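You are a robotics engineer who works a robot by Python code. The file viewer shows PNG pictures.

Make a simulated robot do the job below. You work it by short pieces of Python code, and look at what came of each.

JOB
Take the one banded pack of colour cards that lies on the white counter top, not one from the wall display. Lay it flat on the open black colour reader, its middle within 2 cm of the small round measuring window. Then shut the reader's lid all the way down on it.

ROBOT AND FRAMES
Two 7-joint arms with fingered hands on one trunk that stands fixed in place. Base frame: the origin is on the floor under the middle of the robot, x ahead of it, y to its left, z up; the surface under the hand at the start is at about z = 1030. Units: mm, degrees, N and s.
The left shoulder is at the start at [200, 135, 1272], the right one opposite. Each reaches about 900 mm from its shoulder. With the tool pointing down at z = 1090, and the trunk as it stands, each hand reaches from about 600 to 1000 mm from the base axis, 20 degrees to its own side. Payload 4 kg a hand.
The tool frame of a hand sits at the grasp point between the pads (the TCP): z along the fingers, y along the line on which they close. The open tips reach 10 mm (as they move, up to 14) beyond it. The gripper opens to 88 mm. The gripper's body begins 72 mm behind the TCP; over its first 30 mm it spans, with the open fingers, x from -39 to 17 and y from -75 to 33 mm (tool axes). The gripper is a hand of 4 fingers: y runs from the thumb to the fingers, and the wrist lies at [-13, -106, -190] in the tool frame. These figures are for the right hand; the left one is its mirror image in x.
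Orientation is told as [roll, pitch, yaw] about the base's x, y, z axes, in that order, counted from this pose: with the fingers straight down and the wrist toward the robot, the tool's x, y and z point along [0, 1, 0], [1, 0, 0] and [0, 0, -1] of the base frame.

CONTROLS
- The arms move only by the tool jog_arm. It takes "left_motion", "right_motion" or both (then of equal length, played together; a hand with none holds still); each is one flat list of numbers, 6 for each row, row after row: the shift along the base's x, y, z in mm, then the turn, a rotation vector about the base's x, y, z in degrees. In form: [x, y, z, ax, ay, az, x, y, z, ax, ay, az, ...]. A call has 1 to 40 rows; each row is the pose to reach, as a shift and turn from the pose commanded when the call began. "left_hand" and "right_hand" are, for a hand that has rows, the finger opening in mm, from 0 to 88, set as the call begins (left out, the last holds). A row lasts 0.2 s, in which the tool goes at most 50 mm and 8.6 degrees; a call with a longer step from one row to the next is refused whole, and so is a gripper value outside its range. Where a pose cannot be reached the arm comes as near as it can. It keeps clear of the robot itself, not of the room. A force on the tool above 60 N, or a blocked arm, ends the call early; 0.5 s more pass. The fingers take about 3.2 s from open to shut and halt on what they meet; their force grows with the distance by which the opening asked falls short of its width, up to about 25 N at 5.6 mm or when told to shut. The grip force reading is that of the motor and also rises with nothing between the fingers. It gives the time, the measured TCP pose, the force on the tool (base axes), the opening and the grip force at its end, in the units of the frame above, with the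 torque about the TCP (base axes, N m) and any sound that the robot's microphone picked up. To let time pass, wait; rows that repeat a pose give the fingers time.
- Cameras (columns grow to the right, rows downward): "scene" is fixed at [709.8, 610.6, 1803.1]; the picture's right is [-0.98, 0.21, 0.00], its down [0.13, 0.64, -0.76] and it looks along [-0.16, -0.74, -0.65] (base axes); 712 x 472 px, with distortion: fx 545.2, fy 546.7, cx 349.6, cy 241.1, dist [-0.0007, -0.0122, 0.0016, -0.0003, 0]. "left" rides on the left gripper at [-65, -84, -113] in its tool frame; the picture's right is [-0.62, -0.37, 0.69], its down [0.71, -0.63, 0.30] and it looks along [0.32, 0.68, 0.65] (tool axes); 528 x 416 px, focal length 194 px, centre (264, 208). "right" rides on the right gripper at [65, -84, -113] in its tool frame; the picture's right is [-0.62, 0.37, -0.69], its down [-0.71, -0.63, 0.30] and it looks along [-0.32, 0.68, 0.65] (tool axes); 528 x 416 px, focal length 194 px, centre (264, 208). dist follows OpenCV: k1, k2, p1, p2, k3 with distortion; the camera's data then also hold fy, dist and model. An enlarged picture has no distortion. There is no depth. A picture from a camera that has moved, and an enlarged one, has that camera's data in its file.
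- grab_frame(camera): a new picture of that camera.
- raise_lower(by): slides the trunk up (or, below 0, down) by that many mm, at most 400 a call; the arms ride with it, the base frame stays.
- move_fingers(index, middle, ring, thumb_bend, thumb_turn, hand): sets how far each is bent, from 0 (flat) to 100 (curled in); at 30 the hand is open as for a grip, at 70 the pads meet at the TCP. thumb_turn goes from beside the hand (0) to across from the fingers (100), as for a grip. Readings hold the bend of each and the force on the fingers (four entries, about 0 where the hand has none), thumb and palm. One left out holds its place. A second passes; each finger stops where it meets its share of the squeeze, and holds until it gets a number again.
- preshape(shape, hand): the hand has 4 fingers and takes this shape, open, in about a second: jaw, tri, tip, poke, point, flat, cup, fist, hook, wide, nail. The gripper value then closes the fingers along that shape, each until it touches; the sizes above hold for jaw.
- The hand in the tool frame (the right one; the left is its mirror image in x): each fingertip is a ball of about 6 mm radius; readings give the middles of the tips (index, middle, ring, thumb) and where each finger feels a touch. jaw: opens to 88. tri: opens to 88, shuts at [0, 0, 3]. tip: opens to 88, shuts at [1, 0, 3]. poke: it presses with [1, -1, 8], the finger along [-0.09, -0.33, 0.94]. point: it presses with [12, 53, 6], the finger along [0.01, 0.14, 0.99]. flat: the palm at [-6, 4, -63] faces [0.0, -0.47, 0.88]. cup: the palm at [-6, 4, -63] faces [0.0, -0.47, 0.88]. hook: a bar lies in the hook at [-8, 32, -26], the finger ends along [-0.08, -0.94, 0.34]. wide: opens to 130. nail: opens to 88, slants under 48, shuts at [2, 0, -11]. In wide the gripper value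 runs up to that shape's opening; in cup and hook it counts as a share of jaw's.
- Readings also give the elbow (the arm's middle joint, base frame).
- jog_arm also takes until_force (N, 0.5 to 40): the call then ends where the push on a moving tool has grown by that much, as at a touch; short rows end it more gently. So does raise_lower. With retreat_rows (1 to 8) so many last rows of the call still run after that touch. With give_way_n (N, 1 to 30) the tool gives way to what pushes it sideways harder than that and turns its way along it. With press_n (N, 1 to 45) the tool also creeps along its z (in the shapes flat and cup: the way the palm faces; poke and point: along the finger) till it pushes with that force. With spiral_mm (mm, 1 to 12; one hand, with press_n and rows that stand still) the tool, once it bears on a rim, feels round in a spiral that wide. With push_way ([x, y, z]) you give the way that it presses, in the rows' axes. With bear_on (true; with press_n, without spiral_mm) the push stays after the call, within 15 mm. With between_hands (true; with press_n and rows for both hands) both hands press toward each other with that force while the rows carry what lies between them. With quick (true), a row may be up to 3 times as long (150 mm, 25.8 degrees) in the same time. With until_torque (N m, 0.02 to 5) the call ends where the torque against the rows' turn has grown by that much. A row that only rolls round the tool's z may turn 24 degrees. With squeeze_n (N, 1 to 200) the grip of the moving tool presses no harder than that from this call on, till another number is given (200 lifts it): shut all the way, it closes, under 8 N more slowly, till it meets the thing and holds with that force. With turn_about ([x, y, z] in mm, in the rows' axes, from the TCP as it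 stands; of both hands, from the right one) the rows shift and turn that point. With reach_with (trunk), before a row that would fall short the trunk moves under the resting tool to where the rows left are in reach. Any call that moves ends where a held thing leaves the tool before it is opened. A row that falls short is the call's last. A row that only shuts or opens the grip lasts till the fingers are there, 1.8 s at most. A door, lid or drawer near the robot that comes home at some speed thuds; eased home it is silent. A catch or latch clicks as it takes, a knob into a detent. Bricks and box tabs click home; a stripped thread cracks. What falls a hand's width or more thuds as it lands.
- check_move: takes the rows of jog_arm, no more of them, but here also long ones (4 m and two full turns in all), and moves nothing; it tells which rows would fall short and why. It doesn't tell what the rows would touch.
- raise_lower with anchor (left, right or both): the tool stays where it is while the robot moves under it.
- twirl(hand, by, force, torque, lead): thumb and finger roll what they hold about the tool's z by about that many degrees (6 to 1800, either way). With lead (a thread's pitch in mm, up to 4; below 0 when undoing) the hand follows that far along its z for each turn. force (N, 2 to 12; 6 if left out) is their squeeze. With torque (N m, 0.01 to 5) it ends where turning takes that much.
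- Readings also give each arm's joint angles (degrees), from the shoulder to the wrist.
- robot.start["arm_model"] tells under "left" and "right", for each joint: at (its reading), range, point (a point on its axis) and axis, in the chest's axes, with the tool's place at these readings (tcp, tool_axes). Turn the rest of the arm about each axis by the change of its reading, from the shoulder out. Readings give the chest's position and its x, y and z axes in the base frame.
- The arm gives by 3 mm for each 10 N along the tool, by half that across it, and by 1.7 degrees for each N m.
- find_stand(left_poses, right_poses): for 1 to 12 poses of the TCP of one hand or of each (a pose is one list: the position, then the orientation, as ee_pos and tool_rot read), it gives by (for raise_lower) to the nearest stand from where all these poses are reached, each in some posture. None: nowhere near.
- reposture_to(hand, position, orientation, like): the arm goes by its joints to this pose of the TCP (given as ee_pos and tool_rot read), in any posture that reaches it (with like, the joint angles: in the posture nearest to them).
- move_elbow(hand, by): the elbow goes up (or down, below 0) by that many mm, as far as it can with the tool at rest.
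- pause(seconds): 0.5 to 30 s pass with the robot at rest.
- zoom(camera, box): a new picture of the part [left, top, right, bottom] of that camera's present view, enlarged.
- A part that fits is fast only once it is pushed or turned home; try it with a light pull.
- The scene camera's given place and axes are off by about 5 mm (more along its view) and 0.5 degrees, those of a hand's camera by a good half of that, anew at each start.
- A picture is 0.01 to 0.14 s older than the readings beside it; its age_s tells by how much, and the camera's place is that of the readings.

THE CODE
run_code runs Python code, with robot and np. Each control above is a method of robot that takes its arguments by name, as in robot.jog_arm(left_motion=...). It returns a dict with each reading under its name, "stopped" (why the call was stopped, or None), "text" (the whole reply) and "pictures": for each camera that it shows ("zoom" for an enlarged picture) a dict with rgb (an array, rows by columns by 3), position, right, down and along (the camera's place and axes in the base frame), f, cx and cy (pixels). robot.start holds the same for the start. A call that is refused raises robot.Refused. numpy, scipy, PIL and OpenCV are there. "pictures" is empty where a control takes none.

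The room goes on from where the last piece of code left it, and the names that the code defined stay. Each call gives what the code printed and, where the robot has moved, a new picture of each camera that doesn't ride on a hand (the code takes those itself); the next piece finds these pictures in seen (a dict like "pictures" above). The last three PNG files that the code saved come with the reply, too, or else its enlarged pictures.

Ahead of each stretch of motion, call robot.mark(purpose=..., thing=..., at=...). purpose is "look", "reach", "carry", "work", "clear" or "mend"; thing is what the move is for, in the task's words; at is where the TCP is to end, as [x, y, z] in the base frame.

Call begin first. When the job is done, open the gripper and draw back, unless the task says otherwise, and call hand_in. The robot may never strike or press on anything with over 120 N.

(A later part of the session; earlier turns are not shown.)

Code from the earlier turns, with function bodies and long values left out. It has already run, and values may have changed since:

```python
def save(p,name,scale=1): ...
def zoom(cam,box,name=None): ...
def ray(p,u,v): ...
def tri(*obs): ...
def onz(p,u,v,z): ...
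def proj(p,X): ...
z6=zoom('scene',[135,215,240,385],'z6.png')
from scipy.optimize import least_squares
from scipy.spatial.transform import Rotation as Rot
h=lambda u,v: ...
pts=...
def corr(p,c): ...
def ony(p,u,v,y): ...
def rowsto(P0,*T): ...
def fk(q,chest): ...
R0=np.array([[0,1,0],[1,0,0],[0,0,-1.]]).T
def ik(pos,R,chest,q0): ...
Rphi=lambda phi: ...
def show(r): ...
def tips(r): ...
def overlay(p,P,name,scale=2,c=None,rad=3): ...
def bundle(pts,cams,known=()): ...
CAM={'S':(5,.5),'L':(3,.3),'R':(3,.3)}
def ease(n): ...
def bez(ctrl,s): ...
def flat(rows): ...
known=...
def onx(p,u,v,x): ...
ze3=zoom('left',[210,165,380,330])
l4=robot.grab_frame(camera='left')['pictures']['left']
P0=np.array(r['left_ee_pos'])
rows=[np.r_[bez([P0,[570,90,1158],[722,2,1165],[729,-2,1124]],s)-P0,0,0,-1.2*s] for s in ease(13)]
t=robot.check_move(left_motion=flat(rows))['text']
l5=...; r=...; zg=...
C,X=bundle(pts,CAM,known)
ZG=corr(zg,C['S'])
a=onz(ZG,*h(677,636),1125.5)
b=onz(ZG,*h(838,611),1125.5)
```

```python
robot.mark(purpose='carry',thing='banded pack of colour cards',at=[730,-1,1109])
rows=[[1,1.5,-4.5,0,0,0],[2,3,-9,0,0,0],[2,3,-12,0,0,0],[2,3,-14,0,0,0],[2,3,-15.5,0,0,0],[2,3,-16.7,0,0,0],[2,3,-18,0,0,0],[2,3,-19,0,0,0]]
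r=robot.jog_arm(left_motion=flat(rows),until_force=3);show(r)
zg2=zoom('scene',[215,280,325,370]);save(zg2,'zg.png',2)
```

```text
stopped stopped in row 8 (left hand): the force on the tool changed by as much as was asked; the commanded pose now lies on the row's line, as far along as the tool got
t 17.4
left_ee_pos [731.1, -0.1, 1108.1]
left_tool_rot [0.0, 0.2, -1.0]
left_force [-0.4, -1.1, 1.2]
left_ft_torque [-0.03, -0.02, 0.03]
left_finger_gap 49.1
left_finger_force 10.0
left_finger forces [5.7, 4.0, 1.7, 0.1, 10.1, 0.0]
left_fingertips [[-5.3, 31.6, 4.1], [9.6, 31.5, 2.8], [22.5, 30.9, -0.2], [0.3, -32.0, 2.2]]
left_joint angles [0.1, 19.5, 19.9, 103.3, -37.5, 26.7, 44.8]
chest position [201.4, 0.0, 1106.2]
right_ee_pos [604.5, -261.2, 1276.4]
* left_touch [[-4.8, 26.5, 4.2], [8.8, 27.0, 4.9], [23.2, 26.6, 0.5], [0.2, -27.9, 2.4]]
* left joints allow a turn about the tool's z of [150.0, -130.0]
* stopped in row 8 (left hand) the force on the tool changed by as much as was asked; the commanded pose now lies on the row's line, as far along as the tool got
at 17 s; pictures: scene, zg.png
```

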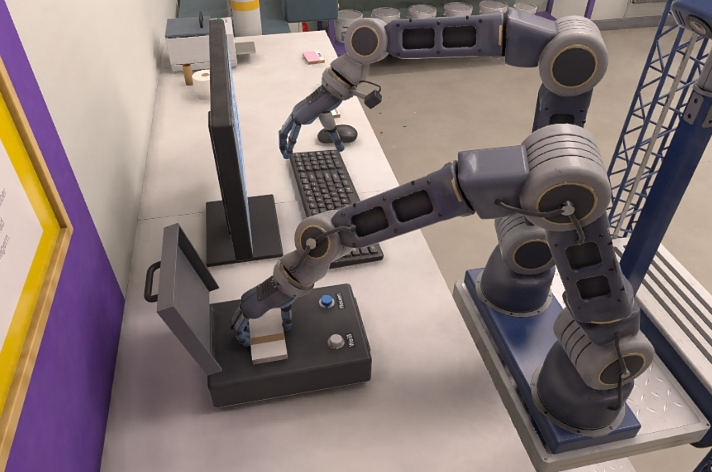

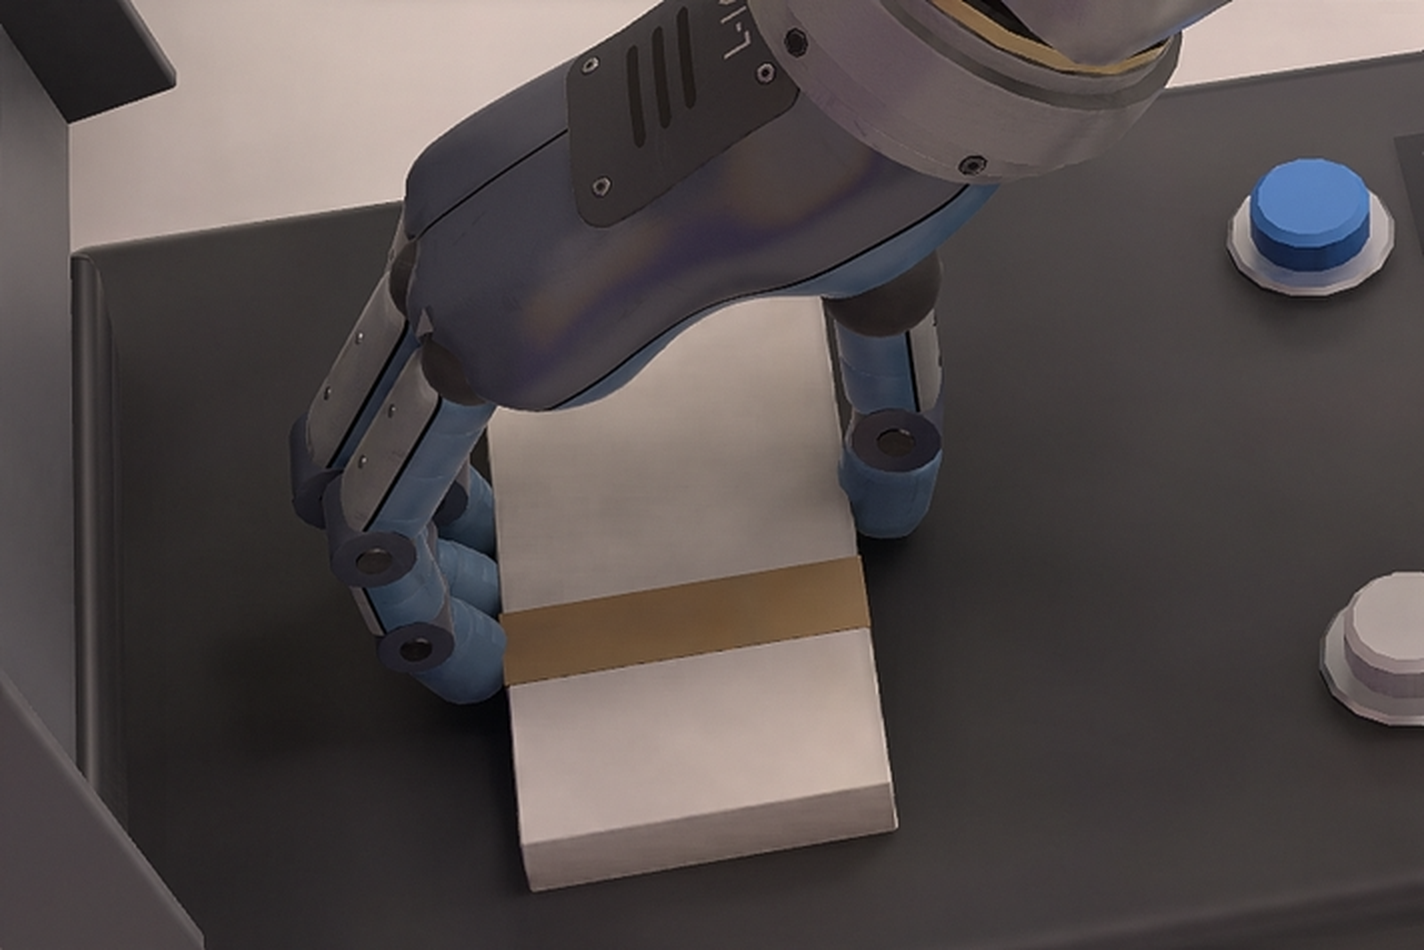

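```python
robot.mark(purpose='clear',thing='banded pack of colour cards',at=[731,0,1273])
r=robot.jog_arm(left_motion=[0,0,0,0,0,0],left_hand=68);print(r['left_finger_gap'],r['left_finger forces'],r['left_force'],r['left_ee_pos'])
if r['left_finger_gap']>60:
    r=robot.raise_lower(by=165);show(r)
zg3=zoom('scene',[215,280,325,370]);overlay(zg3,[X['win']+[0,0,12]],'zg.png',c=C['S'])
l6=robot.grab_frame(camera='left')['pictures']['left'];overlay(l6,[X[k] for k in X if k[0]!='p'],'l6.png',c=C['L'])
zh=zoom('scene',[135,245,195,315]);save(zh,'zh.png',2)
```

```text
68.8 [0.0, 0.1, 0.0, 0.1, 0.1, 0.1] [0.2, -0.8, 1.0] [730.4, -0.4, 1108.4]
stopped None
t 21.0
left_ee_pos [730.9, 0.2, 1272.7]
left_tool_rot [0.1, 0.3, -1.0]
left_force [0.0, 1.2, 0.1]
left_ft_torque [0.02, 0.02, 0.03]
left_finger_gap 68.8
left_finger_force 0.1
left_finger forces [0.1, 0.0, 0.0, 0.1, 0.1, 0.0]
left_fingertips [[-5.5, 40.1, 3.5], [8.6, 41.0, 3.1], [22.4, 39.7, 1.2], [0.0, -40.6, 1.7]]
left_joint angles [0.4, 19.5, 20.2, 103.5, -37.6, 26.6, 44.8]
chest position [202.5, 0.4, 1271.8]
right_ee_pos [604.8, -260.5, 1441.4]
at 21 s; pictures: scene, zg.png, l6.png, zh.png
```

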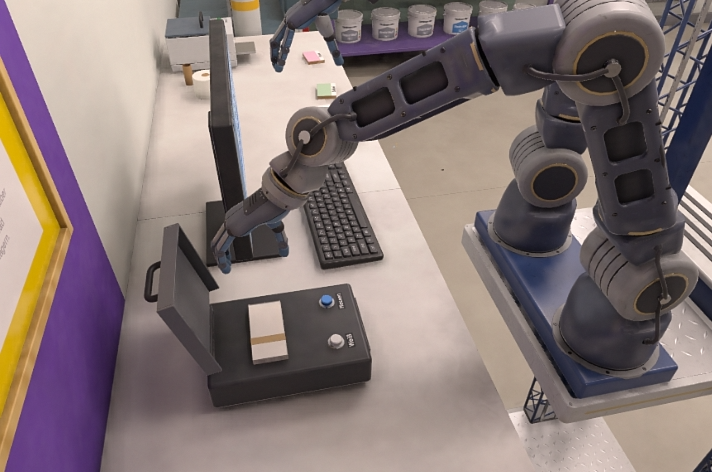

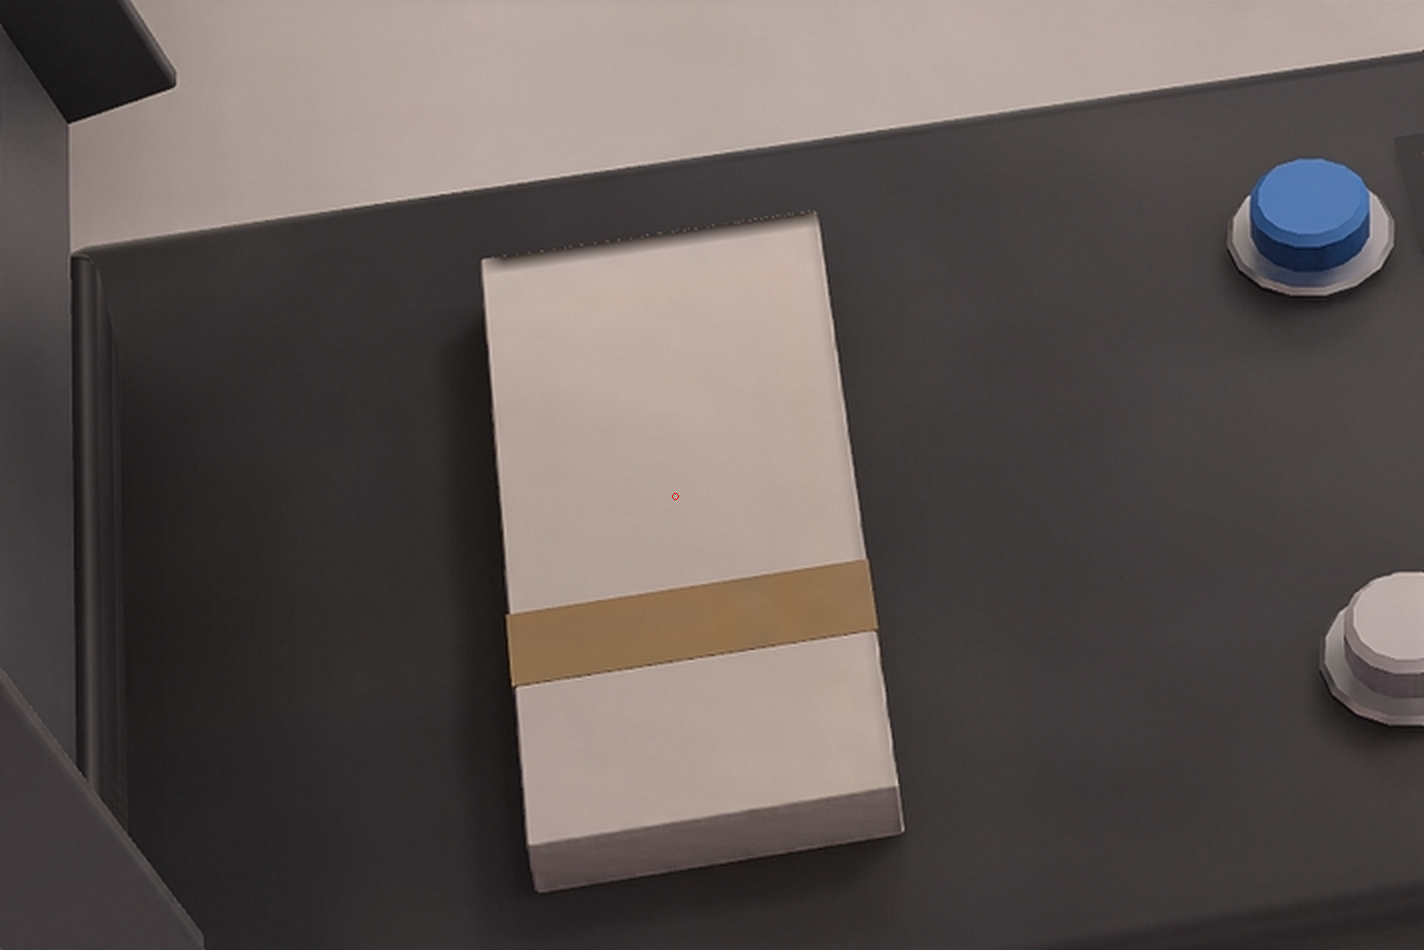

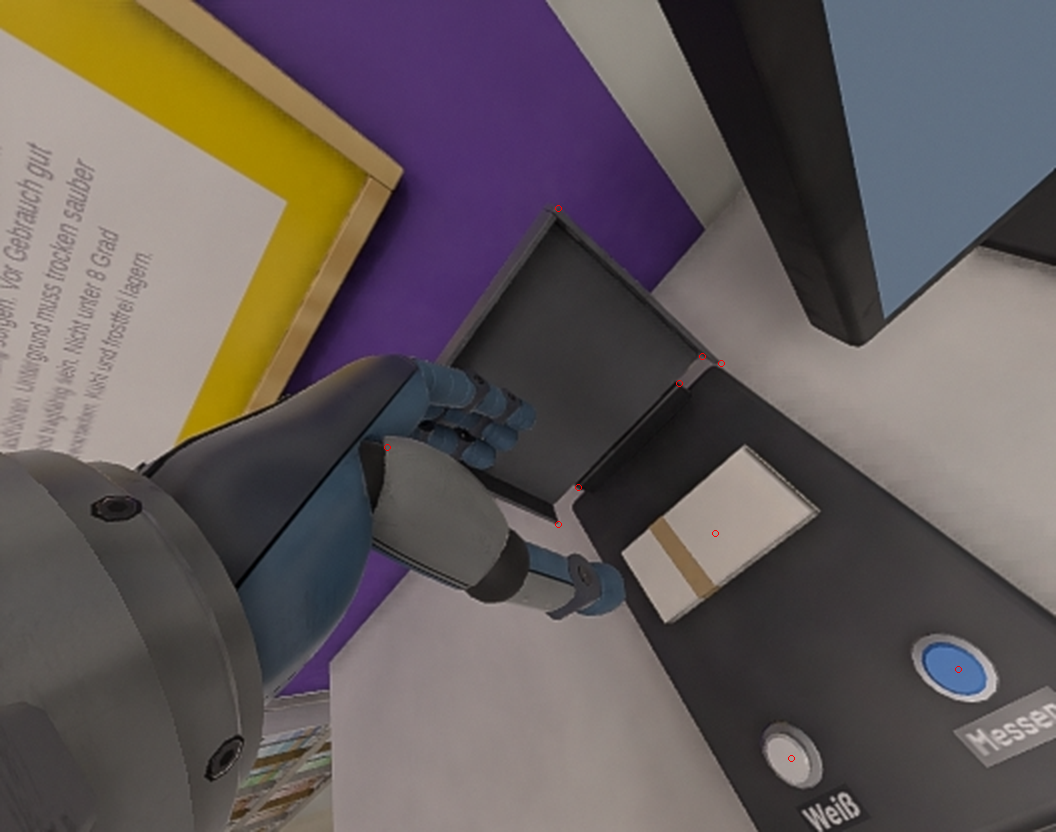

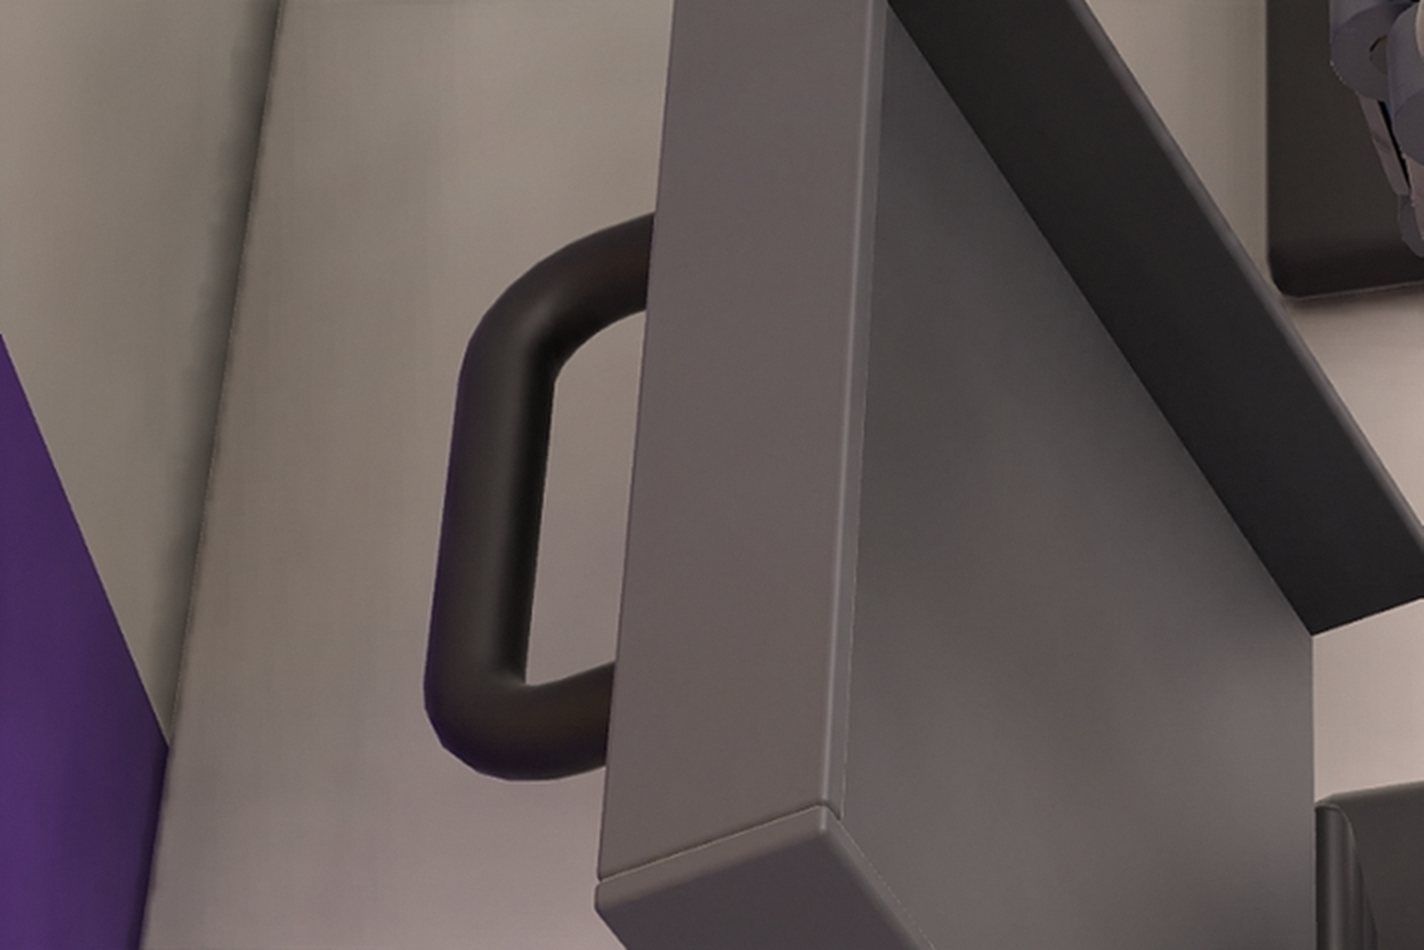

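```python
ZG=corr(zg3,C['S'])
cs=[onz(ZG,*h(*uv),1110.5) for uv in[(481,259),(819,211),(895,786),(527,845)]];print(cs,np.mean(cs,0),X['win'])
ZH=corr(zh,C['S']);Z6=corr(z6,C['S'])
yl=X['lidTL'][1];yr=X['lidTR'][1];yc=(yl+yr)/2
oT=ony(Z6,*h(538,538),yl);oB=ony(Z6,*h(824,897),yl);print('outer top',oT,ony(Z6,*h(580,72),yr),'outer bottom',oB)
u=(oT-oB);L=np.linalg.norm(u);u/=L;print(L,np.degrees(np.arctan2(u[2],-u[0])));n=np.array([u[2],0,-u[0]])
def dl(uv,P,d):
    o,e=ray(ZH,*h(*uv));c=np.cross(e,d);return (P-o)@c/np.linalg.norm(c)
def f(x):
    B=np.array([x[0],yc,x[1]]);w=x[2];rr=x[3];ey=np.array([0,1.,0])
    return [abs(dl(uv,B,ey))-rr for uv in[(457,400),(552,400),(428,660),(527,660)]]+[abs(dl(uv,B-w*ey,n))-rr for uv in[(654,212),(645,311)]]+[abs(dl(uv,B+w*ey,n))-rr for uv in[(615,661),(606,765)]]
s=least_squares(f,[886,1246,38,5]);print(s.x,s.fun)
B=np.array([s.x[0],yc,s.x[1]]);print('handle along, normal',(B-oB)@u,(B-oB)@n)
```

```text
[array([ 756.7,  -57.6, 1110.5]), array([ 701.7,  -57. , 1110.5]), array([ 703. ,   62. , 1110.5]), array([ 757.4,   61.7, 1110.5])] [ 729.7    2.3 1110.5] [ 730.1   -0.6 1098.8]
outer top [ 863.9   86.5 1273.9] [ 863.3  -88.3 1273.9] outer bottom [ 824.3   86.5 1123.2]
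155.81607747597812 104.72297506175022
[ 887.  1243.2   34.9    4.9] [-0.  -0.1 -0.1 -0.   0.1  0.1  0.   0. ]
handle along, normal 132.0142278038497 30.1749972666863
at 21 s; pictures: none, as the robot has not moved
```

```python
H=np.array([824.,0,1123.]);HA,HN=132.,30.2;TH0=104.7;YT=-4.
def bar(th):
    t=np.radians(th);return H+HA*np.array([-np.cos(t),0,np.sin(t)])+HN*np.array([np.sin(t),0,np.cos(t)])+[0,YT,0]
def Rof(r): return Rot.from_euler('xyz',r['left_tool_rot'],degrees=True).as_matrix()@R0
def mkrows(r,poses):
    P=np.array(r['left_ee_pos']);Rc=Rof(r)
    return [np.r_[p-P,np.degrees(Rot.from_matrix(R@Rc.T).as_rotvec())] for p,R in poses]
def gp(th,phi,dz=0.,back=0.,dy=0.):
    R=Rphi(phi);return bar(th)-R[:,2]*(dz+back)+R[:,1]*dy,R
chest=np.array(r['chest position'])
for phe in (30,40,50):
    poses=[(np.array([790,-2,1310.]),Rphi(-6)),gp(TH0,-15,back=55),gp(TH0,-15)]+[gp(TH0*(1-s),-15+(phe+15)*s) for s in np.linspace(0,1,22)[1:]]
    print(phe,robot.check_move(left_motion=flat(mkrows(r,poses)))['text'])
q=np.array(r['left_joint angles'])
for p,R in poses:
    q,e=ik(p,R,chest,q);print(p,q,round(e,1),fk(q,chest)[2][3])
```

```text
30 left hand would fall short: row 2 (row 2: the arm is stretched; short by 12.0 mm and 1.0 degrees; another posture of the arm reaches the last pose; with reach_with the robot looks for a place from which the rows are in reach)
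left fingertips at the last pose, as now bent (base frame): [[728.0, -9.0, 1171.0], [729.0, 5.0, 1172.0], [727.0, 19.0, 1173.0], [657.0, -4.0, 1131.0]]
40 left hand would fall short: row 2 (row 2: the arm is stretched; short by 12.0 mm and 1.0 degrees; another posture of the arm reaches the last pose; with reach_with the robot looks for a place from which the rows are in reach)
left fingertips at the last pose, as now bent (base frame): [[725.0, -9.0, 1177.0], [725.0, 5.0, 1178.0], [723.0, 19.0, 1179.0], [662.0, -4.0, 1126.0]]
50 left hand would fall short: row 2 (row 2: the arm is stretched; short by 12.0 mm and 1.0 degrees; another posture of the arm reaches the last pose; with reach_with the robot looks for a place from which the rows are in reach)
left fingertips at the last pose, as now bent (base frame): [[720.0, -9.0, 1182.0], [720.0, 5.0, 1183.0], [718.0, 19.0, 1184.0], [667.0, -4.0, 1121.0]]
[ 790.   -2. 1310.] [  2.6  30.1  25.4  79.6 -29.7  45.6  32.3] 0.0 [ 411.2  129.2 1567.5]
[ 900.9   -4.  1296.1] [ -9.1  64.8  18.3  12.5 -22.   79.7  13.1] 10.5 [ 536.    69.8 1394.2]
[ 886.7   -4.  1243. ] [ -6.   58.3  18.1  35.7 -21.9  66.5  18. ] 0.0 [ 523.1   90.  1432.1]
[ 876.   -4. 1248.] [ -4.7  51.6  17.5  48.9 -22.7  57.5  21.2] 0.0 [ 503.3   99.3 1469. ]
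[ 865.    -4.  1252.1] [ -4.2  46.4  16.6  58.7 -23.7  50.1  24.1] 0.0 [ 484.8  103.9 1495.5]
[ 853.6   -4.  1255.1] [ -4.3  41.9  15.4  67.1 -25.   43.4  27. ] 0.0 [ 466.9  105.6 1516.8]
[ 842.    -4.  1257.2] [ -5.   38.   13.6  74.5 -26.8  37.   30.4] 0.0 [ 449.4  104.9 1534.5]
[ 830.3   -4.  1258.3] [ -6.6  34.4  11.   81.3 -29.   30.9  34.2] 0.0 [ 432.3  101.7 1549.2]
[ 818.5   -4.  1258.3] [ -9.3  31.3   7.2  87.6 -32.   24.8  39. ] 0.0 [ 415.7   95.6 1561.5]
[ 806.8   -4.  1257.3] [-13.9  28.5   1.3  93.5 -35.8  18.6  45. ] 0.0 [ 399.3   85.5 1571.5]
[ 795.2   -4.  1255.3] [-21.8  26.5  -8.3  99.1 -40.2  12.1  52.2] 0.0 [ 382.7   68.6 1578.6]
[ 783.8   -4.  1252.3] [-34.8  26.2 -24.2 104.3 -41.5   4.4  57.7] 0.0 [ 365.1   39.6 1580.8]
[ 772.7   -4.  1248.3] [-48.6  28.4 -40.8 109.2 -36.6  -3.7  57.7] 0.0 [ 348.6    4.5 1576.3]
[ 762.    -4.  1243.4] [-58.2  31.5 -52.3 113.9 -30.2 -10.9  55.7] 0.0 [ 335.2  -25.8 1567.8]
[ 751.8   -4.  1237.5] [-64.7  35.  -59.7 118.2 -24.3 -17.5  53.8] 0.0 [ 324.8  -51.8 1556.8]
[ 742.1   -4.  1230.8] [-69.1  38.7 -64.5 122.2 -18.8 -23.6  52.3] 0.0 [ 316.8  -74.7 1543.9]
[ 733.    -4.  1223.3] [-72.2  42.4 -67.3 125.9 -13.6 -29.5  51.3] 0.0 [ 311.   -95.4 1529.1]
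[ 724.6   -4.  1215. ] [-74.3  46.2 -68.7 129.1  -8.6 -35.2  50.8] 0.0 [ 307.2 -114.4 1512.3]
[ 717.   -4. 1206.] [-75.7  50.1 -69.1 131.9  -3.5 -40.6  50.6] 0.0 [ 305.  -132.  1493.6]
[ 710.2   -4.  1196.4] [-76.5  54.1 -68.5 134.3   1.6 -45.8  50.8] 0.0 [ 304.2 -148.2 1472.9]
[ 704.3   -4.  1186.2] [-77.1  58.2 -67.3 136.1   7.  -50.5  51.3] 0.0 [ 304.4 -162.9 1450.1]
[ 699.2   -4.  1175.6] [-77.4  62.5 -65.6 137.4  12.6 -54.8  52.1] 0.0 [ 305.1 -176.  1425.6]
[ 695.1   -4.  1164.6] [-77.6  66.7 -63.5 138.   18.4 -58.6  52.9] 0.0 [ 306.  -187.2 1399.7]
[ 692.    -4.  1153.2] [-77.7  71.  -61.2 138.1  24.4 -61.8  53.6] 0.0 [ 306.8 -196.2 1373.1]
at 21 s; pictures: scene
```

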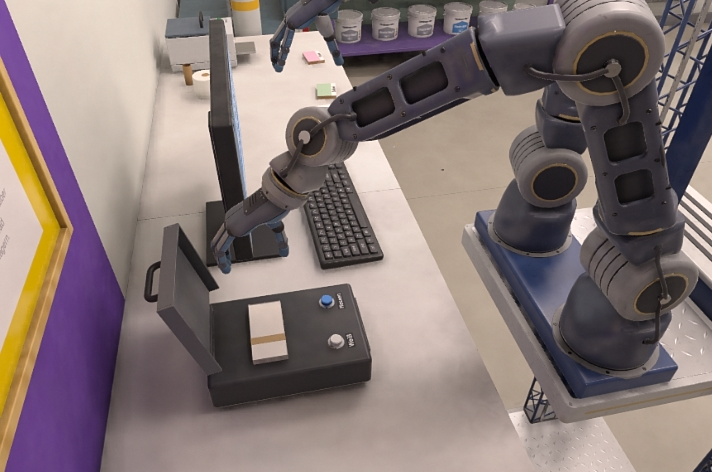

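```python
q=np.array([3.9,-24.4,-2.9,142.3,6.9,25.5,-12.2]);c2=np.array([201.1,.1,1106.2]);Pq=np.array([489.5,148.5,1142.1])
for s in np.linspace(0,1,27)[1:]:
    q,e=ik(bez([Pq,[570,90,1158],[722,2,1165],[729,-2,1124]],s),Rot.from_euler('z',-1.2*s,degrees=True).as_matrix()@R0,c2,q)
print('model',q,'real [1.2, 18.3, 21.8, 101.9, -35.3, 29.4, 42.7]', r['left_elbow'])
def Rpb(phi,beta): return Rphi(phi)@Rot.from_euler('y',-beta,degrees=True).as_matrix()
print(Rpb(0,12).round(2).tolist())
def gp(th,phi,beta,dz=0.,back=0.,dy=0.):
    R=Rpb(phi,beta);Q=Rphi(phi);return bar(th)-Q[:,2]*(dz+back)+Q[:,1]*dy,R
for beta in (8,12,16,20):
  for phe in (40,):
    poses=[(np.array([790,-2,1310.]),Rpb(-5,beta/2)),gp(TH0,-10,beta,back=50),gp(TH0,-12,beta)]+[gp(TH0*(1-s),-12+(phe+12)*s,beta) for s in np.linspace(0,1,31)[1:]]
    q=np.array(r['left_joint angles']);print(beta,phe)
    for i,(p,R) in enumerate(poses):
        q,e=ik(p,R,chest,q)
        if i%5==2 or i==1: print('  ',q,round(e,1),fk(q,chest)[2][3])
```

```text
model [ -1.7  18.4  17.9 101.8 -33.   28.2  40.6] real [1.2, 18.3, 21.8, 101.9, -35.3, 29.4, 42.7] [353.5, 121.5, 1600.5]
[[0.0, 1.0, 0.0], [0.98, 0.0, -0.21], [-0.21, 0.0, -0.98]]
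8 40
   [ -0.4  55.   28.7  37.1 -25.   63.5  20.9] 0.0 [ 514.8  115.5 1452.5]
   [  1.5  54.4  28.2  47.3 -25.1  56.5  23.2] 0.0 [ 513.5  126.1 1455.7]
   [  4.8  40.2  25.9  74.1 -27.6  36.1  31.1] 0.0 [ 459.4  140.8 1526.4]
   [  0.4  29.2  16.9  94.  -33.5  17.2  42.1] 0.0 [ 407.7  126.2 1569.8]
   [-30.1  23.6 -20.7 110.6 -33.   -5.1  51. ] 0.0 [ 359.5   58.4 1589. ]
   [-52.   27.2 -44.  124.3 -13.7 -25.6  38.9] 0.0 [ 337.3    2.7 1580.7]
   [-57.5  34.6 -47.3 134.2  -1.7 -46.3  34.6] 0.0 [ 345.   -39.9 1554.9]
   [-57.4  46.5 -43.8 138.9   8.9 -66.5  36.2] 0.0 [ 373.1  -86.6 1501.3]
12 40
   [  1.9  54.4  30.5  39.7 -22.7  61.1  21.5] 0.0 [ 513.   126.8 1456.6]
   [  3.7  54.2  30.   49.1 -22.8  54.4  23.4] 0.0 [ 512.5  137.  1457.7]
   [  7.7  40.4  28.5  75.1 -24.7  34.1  29.7] 0.0 [ 459.5  152.4 1525.8]
   [  4.9  29.6  21.   94.8 -28.8  14.9  38. ] 0.0 [ 409.3  139.9 1568.8]
   [-18.3  22.6  -8.  111.2 -25.8  -6.5  42.1] 0.0 [ 366.    86.3 1591.2]
   [-34.7  22.9 -25.  124.8  -9.2 -27.   29.4] 0.0 [ 350.5   50.6 1591.3]
   [-38.7  28.3 -27.1 134.6  -0.6 -49.   24.5] 0.0 [ 367.5   23.4 1574.1]
   [-39.3  39.5 -25.3 139.3   5.8 -71.6  25. ] 0.0 [ 408.2  -13.7 1529.5]
16 40
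   [  4.2  53.9  32.4  42.1 -20.5  58.7  22. ] 0.0 [ 511.3  138.2 1459.6]
   [  5.9  54.   32.   50.9 -20.6  52.2  23.4] 0.0 [ 511.4  148.  1459. ]
   [ 10.6  40.9  31.2  76.1 -21.8  32.1  28.2] 0.0 [ 459.8  164.5 1524.4]
   [  9.8  30.4  25.8  95.5 -24.3  13.   33.9] 0.0 [ 411.6  155.5 1566.6]
   [ -5.3  22.7   6.  111.8 -20.9  -7.8  35.3] 0.0 [ 372.8  115.7 1590.8]
   [-16.5  21.6  -5.8 125.2  -8.3 -28.5  24.4] 0.0 [ 361.8   91.5 1594. ]
   [-19.7  26.4  -7.5 134.9  -2.2 -51.1  18.8] 0.0 [ 384.5   75.  1578.9]
   [-20.8  37.1  -7.3 139.3   1.1 -74.4  16.9] 0.0 [ 433.3   52.  1537.7]
20 40
   [  6.5  53.6  34.5  44.4 -18.3  56.3  22.3] 0.0 [ 509.6  149.6 1461.8]
   [  8.2  54.   34.   52.7 -18.4  50.1  23.3] 0.0 [ 510.5  159.2 1459.5]
   [ 13.7  41.5  34.2  77.1 -19.   30.3  26.5] 0.0 [ 460.3  177.1 1522. ]
   [ 15.   31.6  31.2  96.2 -20.3  11.3  29.9] 0.0 [ 414.4  172.8 1562.8]
   [  7.3  24.1  19.4 112.3 -17.8  -8.9  30.1] 0.0 [ 379.7  145.8 1587.4]
   [ -0.   22.4  11.3 125.5  -9.3 -29.8  21.7] 0.0 [ 371.8  128.1 1591.8]
   [ -2.9  27.2   9.2 134.9  -5.1 -52.3  15.3] 0.0 [ 397.7  119.7 1576.2]
   [ -4.6  37.9   8.1 139.1  -4.2 -75.5  10.7] 0.0 [ 450.2  110.2 1534.3]
at 21 s; pictures: none, as the robot has not moved
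```

```python
BETA=16.
P0=np.array(r['left_ee_pos']);pe,Re=gp(TH0,-11,BETA,back=40,dy=2)
from scipy.spatial.transform import Slerp
sl=Slerp([0,1],Rot.from_matrix([Rof(r),Re]))
poses=[(bez([P0,[755,-1,1322],[895,-4,1335],pe],s),sl(s).as_matrix()) for s in ease(11)]
for p,R in poses: print(p)
rows=mkrows(r,poses)
t=robot.check_move(left_motion=flat(rows))['text'];print(t)
if 'every row' in t:
    robot.mark(purpose='reach',thing="handle of the reader's lid",at=[float(a) for a in bar(TH0)])
    r=robot.jog_arm(left_motion=flat(rows),left_hand=20);show(r);print(tips(r))
    l7=robot.grab_frame(camera='left')['pictures']['left']
    BP=[bar(TH0)+[0,y-YT,0] for y in(-25,0,25)]
    zl=zoom('left',[200,150,360,310]);overlay(zl,BP+list(tips(r)),'l7.png',c=C['L'])
    zh2=zoom('scene',[120,205,230,315]);overlay(zh2,BP+list(tips(r)),'zh.png',c=C['S'])
```

```text
[ 732.8    0.1 1276.1]
[ 739.7   -0.2 1284.7]
[ 754.1   -0.6 1295.9]
[ 777.1   -1.2 1306.5]
[ 806.5   -2.  1313.9]
[ 837.5   -2.7 1316.1]
[ 864.5   -3.3 1312.7]
[ 883.3   -3.7 1304.6]
[ 893.    -3.9 1294.3]
[ 896.    -4.  1285.5]
[ 896.3   -4.  1281.9]
every row is in reach
left fingertips at the last pose, as now bent (base frame): [[935.0, -10.0, 1273.0], [935.0, 4.0, 1270.0], [934.0, 18.0, 1268.0], [855.0, -4.0, 1288.0]]
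stopped None
t 24.0
left_ee_pos [895.4, -3.4, 1282.8]
left_tool_rot [-15.8, 10.5, 0.2]
left_force [-0.1, -0.6, 1.0]
left_ft_torque [0.05, 0.01, -0.01]
left_finger_gap 20.0
left_finger_force 0.1
left_finger forces [0.0, 0.0, 0.0, 0.0, 0.0, 0.0]
left_fingertips [[-5.2, 15.8, 3.9], [9.2, 16.7, 3.2], [22.7, 16.1, 0.2], [0.4, -17.5, 1.4]]
left_joint angles [3.7, 53.8, 30.3, 42.6, -18.6, 58.1, 21.3]
chest position [202.8, 0.5, 1271.8]
right_ee_pos [605.3, -260.5, 1441.5]
* left joints allow a turn about the tool's z of [40.0, -30.0]
[[ 910.5   -9.4 1277.6]
 [ 910.8    4.6 1274.3]
 [ 910.    18.4 1273.6]
 [ 877.9   -3.5 1284.6]]
at 24 s; pictures: scene, l7.png, zh.png
```

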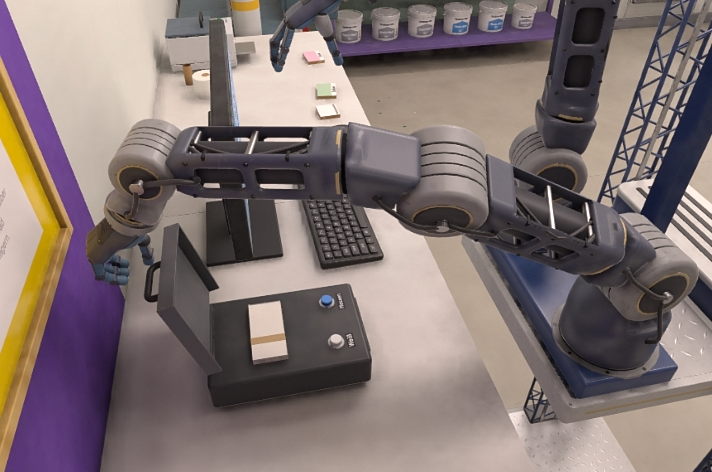

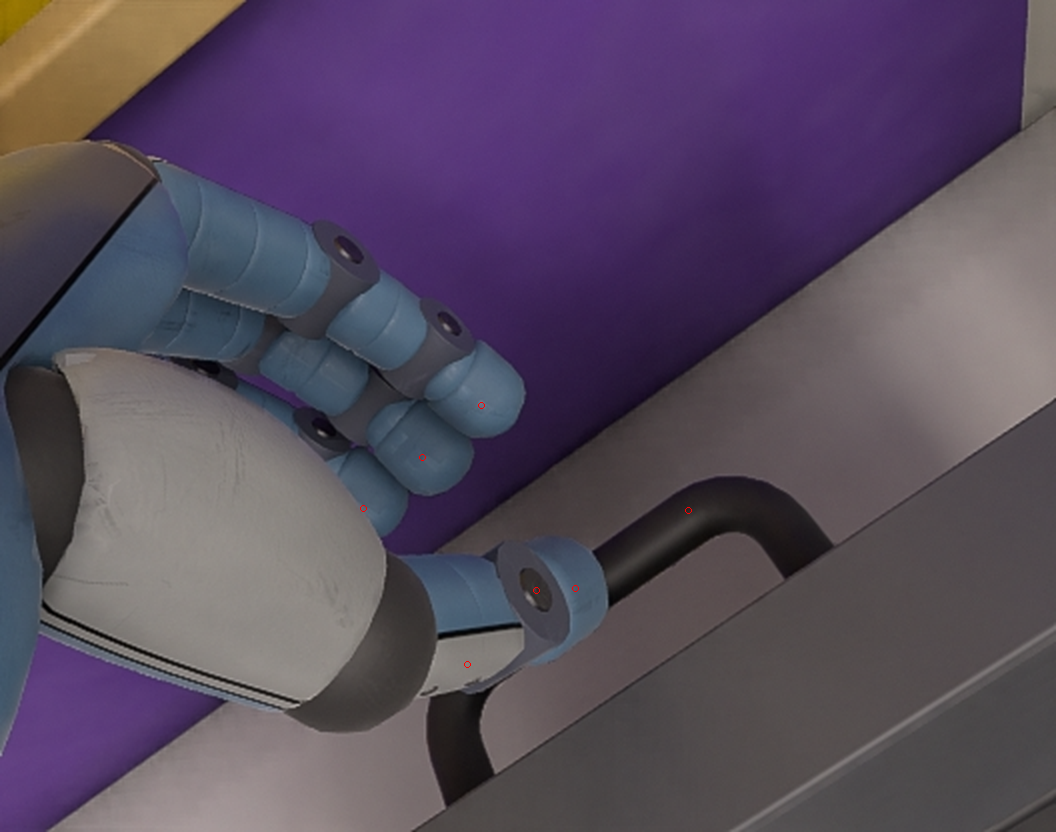

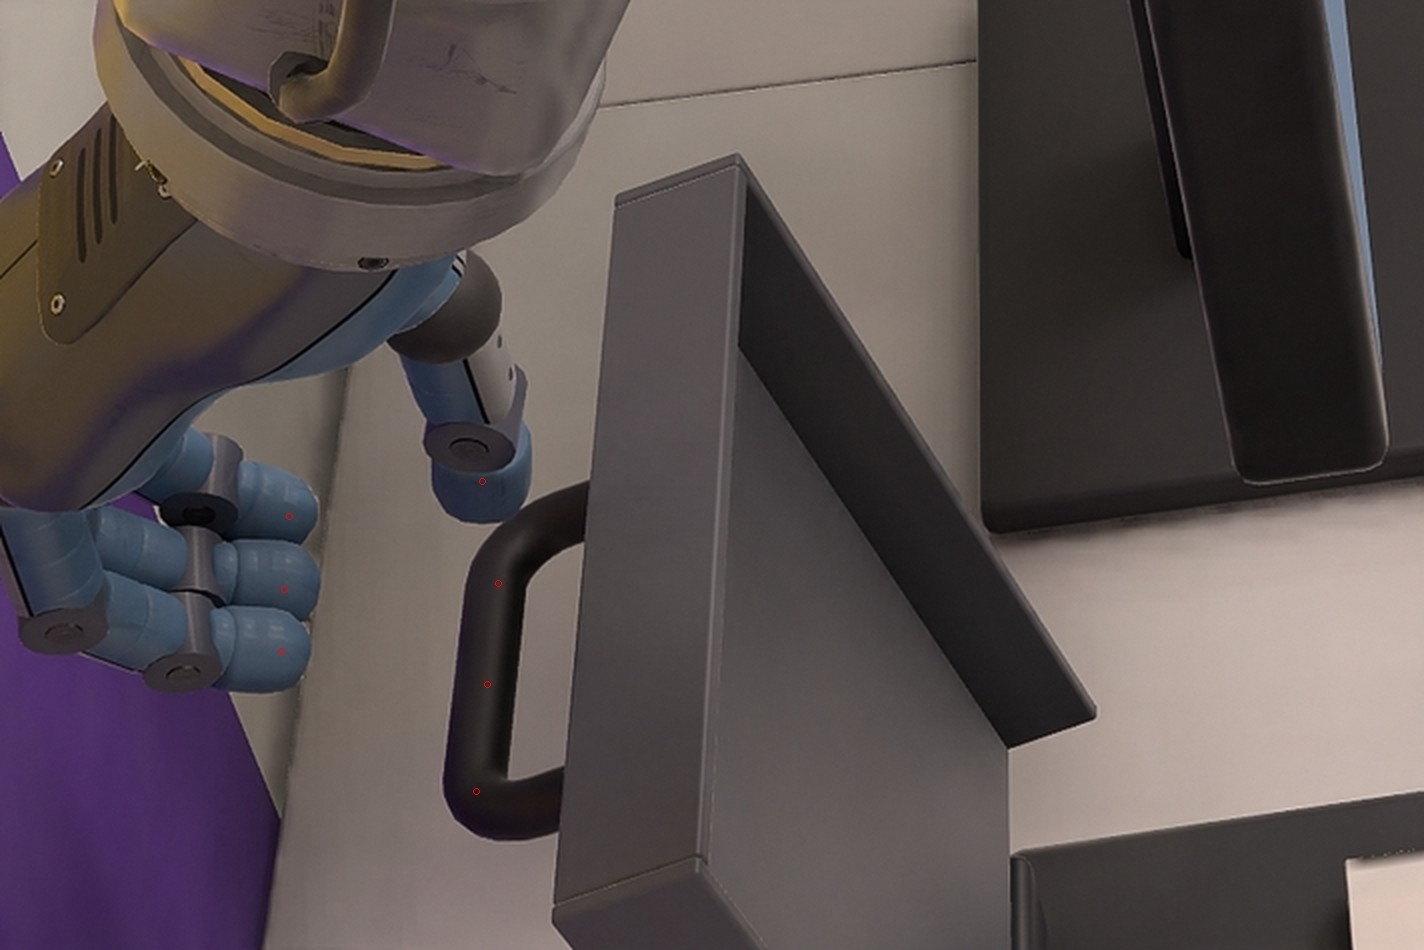

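```python
ZL=corr(zl,C['L']);ZH2=corr(zh2,C['S'])
P=np.array(r['left_ee_pos']);Q=Rphi(-10.5)
loc=lambda x:((np.array(x)-P)@Q).round(1)
for nme,a,b in [('mcp',(358,640),(445,305)),('thumbtip',(541,600),(481,480)),('idxtip',(479,394),(281,503)),('idxDIP',(428,355),(207,480)),('midtip',(428,452),(281,577))]:
    x,e=tri((ZL,*h(*a)),(ZH2,*h(*b)));print(nme,x,loc(x),e)
print('mcp radius',56/2/zh2['f']*np.linalg.norm(x-zh2['position']))
print('thumb IP',loc(ony(ZH2,*h(465,447),5.)),'ring DIP',loc(ony(ZH2,*h(182,672),27.)),'ring PIP',loc(ony(ZH2,*h(64,631),33.)))
print('bar',loc(bar(TH0)),'lid edge',loc([863.6,-4,1273.9]))
# lid outer edge and bar as lines along y, seen from both cameras
def line_y(o1,o2):
    (a,d),(b,e)=ray(*o1),ray(*o2)
    t=np.linalg.solve(np.array([[d[0],-e[0]],[d[2],-e[2]]]),(b-a)[[0,2]]);return a+t[0]*d
print(line_y((ZL,*h(640,679)),(ZH2,*h(580,580))),line_y((ZL,*h(640,550)),(ZH2,*h(487,685))))
```

```text
mcp [ 871.8    5.2 1328.4] [  8.6 -31.5 -40.5] [0.8, 0.8]
thumbtip [ 877.2   -3.4 1284.8] [  0.  -18.3   1.4] [0.9, 0.9]
idxtip [ 911.4  -10.5 1279.8] [-7.1 16.3  0. ] [0.1, 0.1]
idxDIP [ 919.5   -8.2 1288. ] [-4.8 22.7 -9.5] [1.1, 1.1]
midtip [ 910.9    3.  1275.5] [ 6.4 16.6  4.4] [0.4, 0.4]
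mcp radius 9.85341071904037
thumb IP [  8.4 -21.5 -13. ] ring DIP [30.4 27.3 -2. ] ring PIP [ 36.4  36.  -21.1]
bar [-0.6 -1.3 40.7] lid edge [ -0.6 -29.6  14.5]
[ 858.9  -11.2 1292. ] [ 877.   -17.9 1274.4]
at 24 s; pictures: none, as the robot has not moved
```

```python
poses=[gp(TH0,ph,BETA,back=b,dy=dy) for ph,b,dy in[(-12,33,3.5),(-13.5,22,4.2),(-14.5,12,4.3),(-15,4,4.3),(-15,-2.5,4.3)]]
rows=mkrows(r,poses);print(np.array(rows))
t=robot.check_move(left_motion=flat(rows))['text'];print(t)
if 'every row' in t:
    r=robot.jog_arm(left_motion=flat(rows),until_force=4);show(r);print(tips(r))
    print('bar in hand',(bar(TH0)-r['left_ee_pos'])@Rphi(-15))
    zl2=zoom('left',[200,150,360,310]);overlay(zl2,BP+list(tips(r)),'l7.png',c=C['L'])
    zh3=zoom('scene',[110,225,220,335]);overlay(zh3,BP+list(tips(r)),'zh.png',c=C['S'])
    zr=zoom('right',[70,0,230,160]);save(zr,'zr.png',2)
```

```text
[[  1.6  -0.6  -8.2  -0.2   1.5  -0.2]
 [  0.5  -0.6 -19.4  -0.2   3.   -0.2]
 [ -1.5  -0.6 -29.2  -0.2   4.   -0.2]
 [ -3.5  -0.6 -37.   -0.2   4.5  -0.2]
 [ -5.2  -0.6 -43.3  -0.2   4.5  -0.2]]
every row is in reach
left fingertips at the last pose, as now bent (base frame): [[906.0, -10.0, 1233.0], [905.0, 3.0, 1230.0], [905.0, 18.0, 1229.0], [874.0, -5.0, 1242.0]]
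stopped None
t 26.2
left_ee_pos [890.7, -3.9, 1238.3]
left_tool_rot [-16.2, 14.8, -0.2]
left_force [0.7, 0.2, 0.0]
left_ft_torque [0.02, 0.0, -0.02]
left_finger_gap 20.0
left_finger_force 0.1
left_finger forces [0.0, 0.1, 0.0, 0.1, 0.9, 0.0]
left_fingertips [[-5.2, 15.8, 3.9], [9.2, 16.7, 3.2], [22.7, 16.1, 0.2], [0.4, -17.5, 1.4]]
left_joint angles [4.0, 56.8, 29.9, 44.0, -17.6, 58.0, 21.0]
chest position [202.8, 0.5, 1271.8]
right_ee_pos [606.3, -261.7, 1440.9]
* left_touch [None, None, None, [-0.8, -34.9, -28.2]]
* left joints allow a turn about the tool's z of [40.0, -30.0]
[[ 905.4  -10.  1232. ]
 [ 905.4    4.  1228.6]
 [ 904.7   17.8 1227.9]
 [ 873.4   -3.8 1241.4]]
bar in hand [-0.1 -5.1 -3.5]
at 26 s; pictures: scene, l7.png, zh.png, zr.png
```

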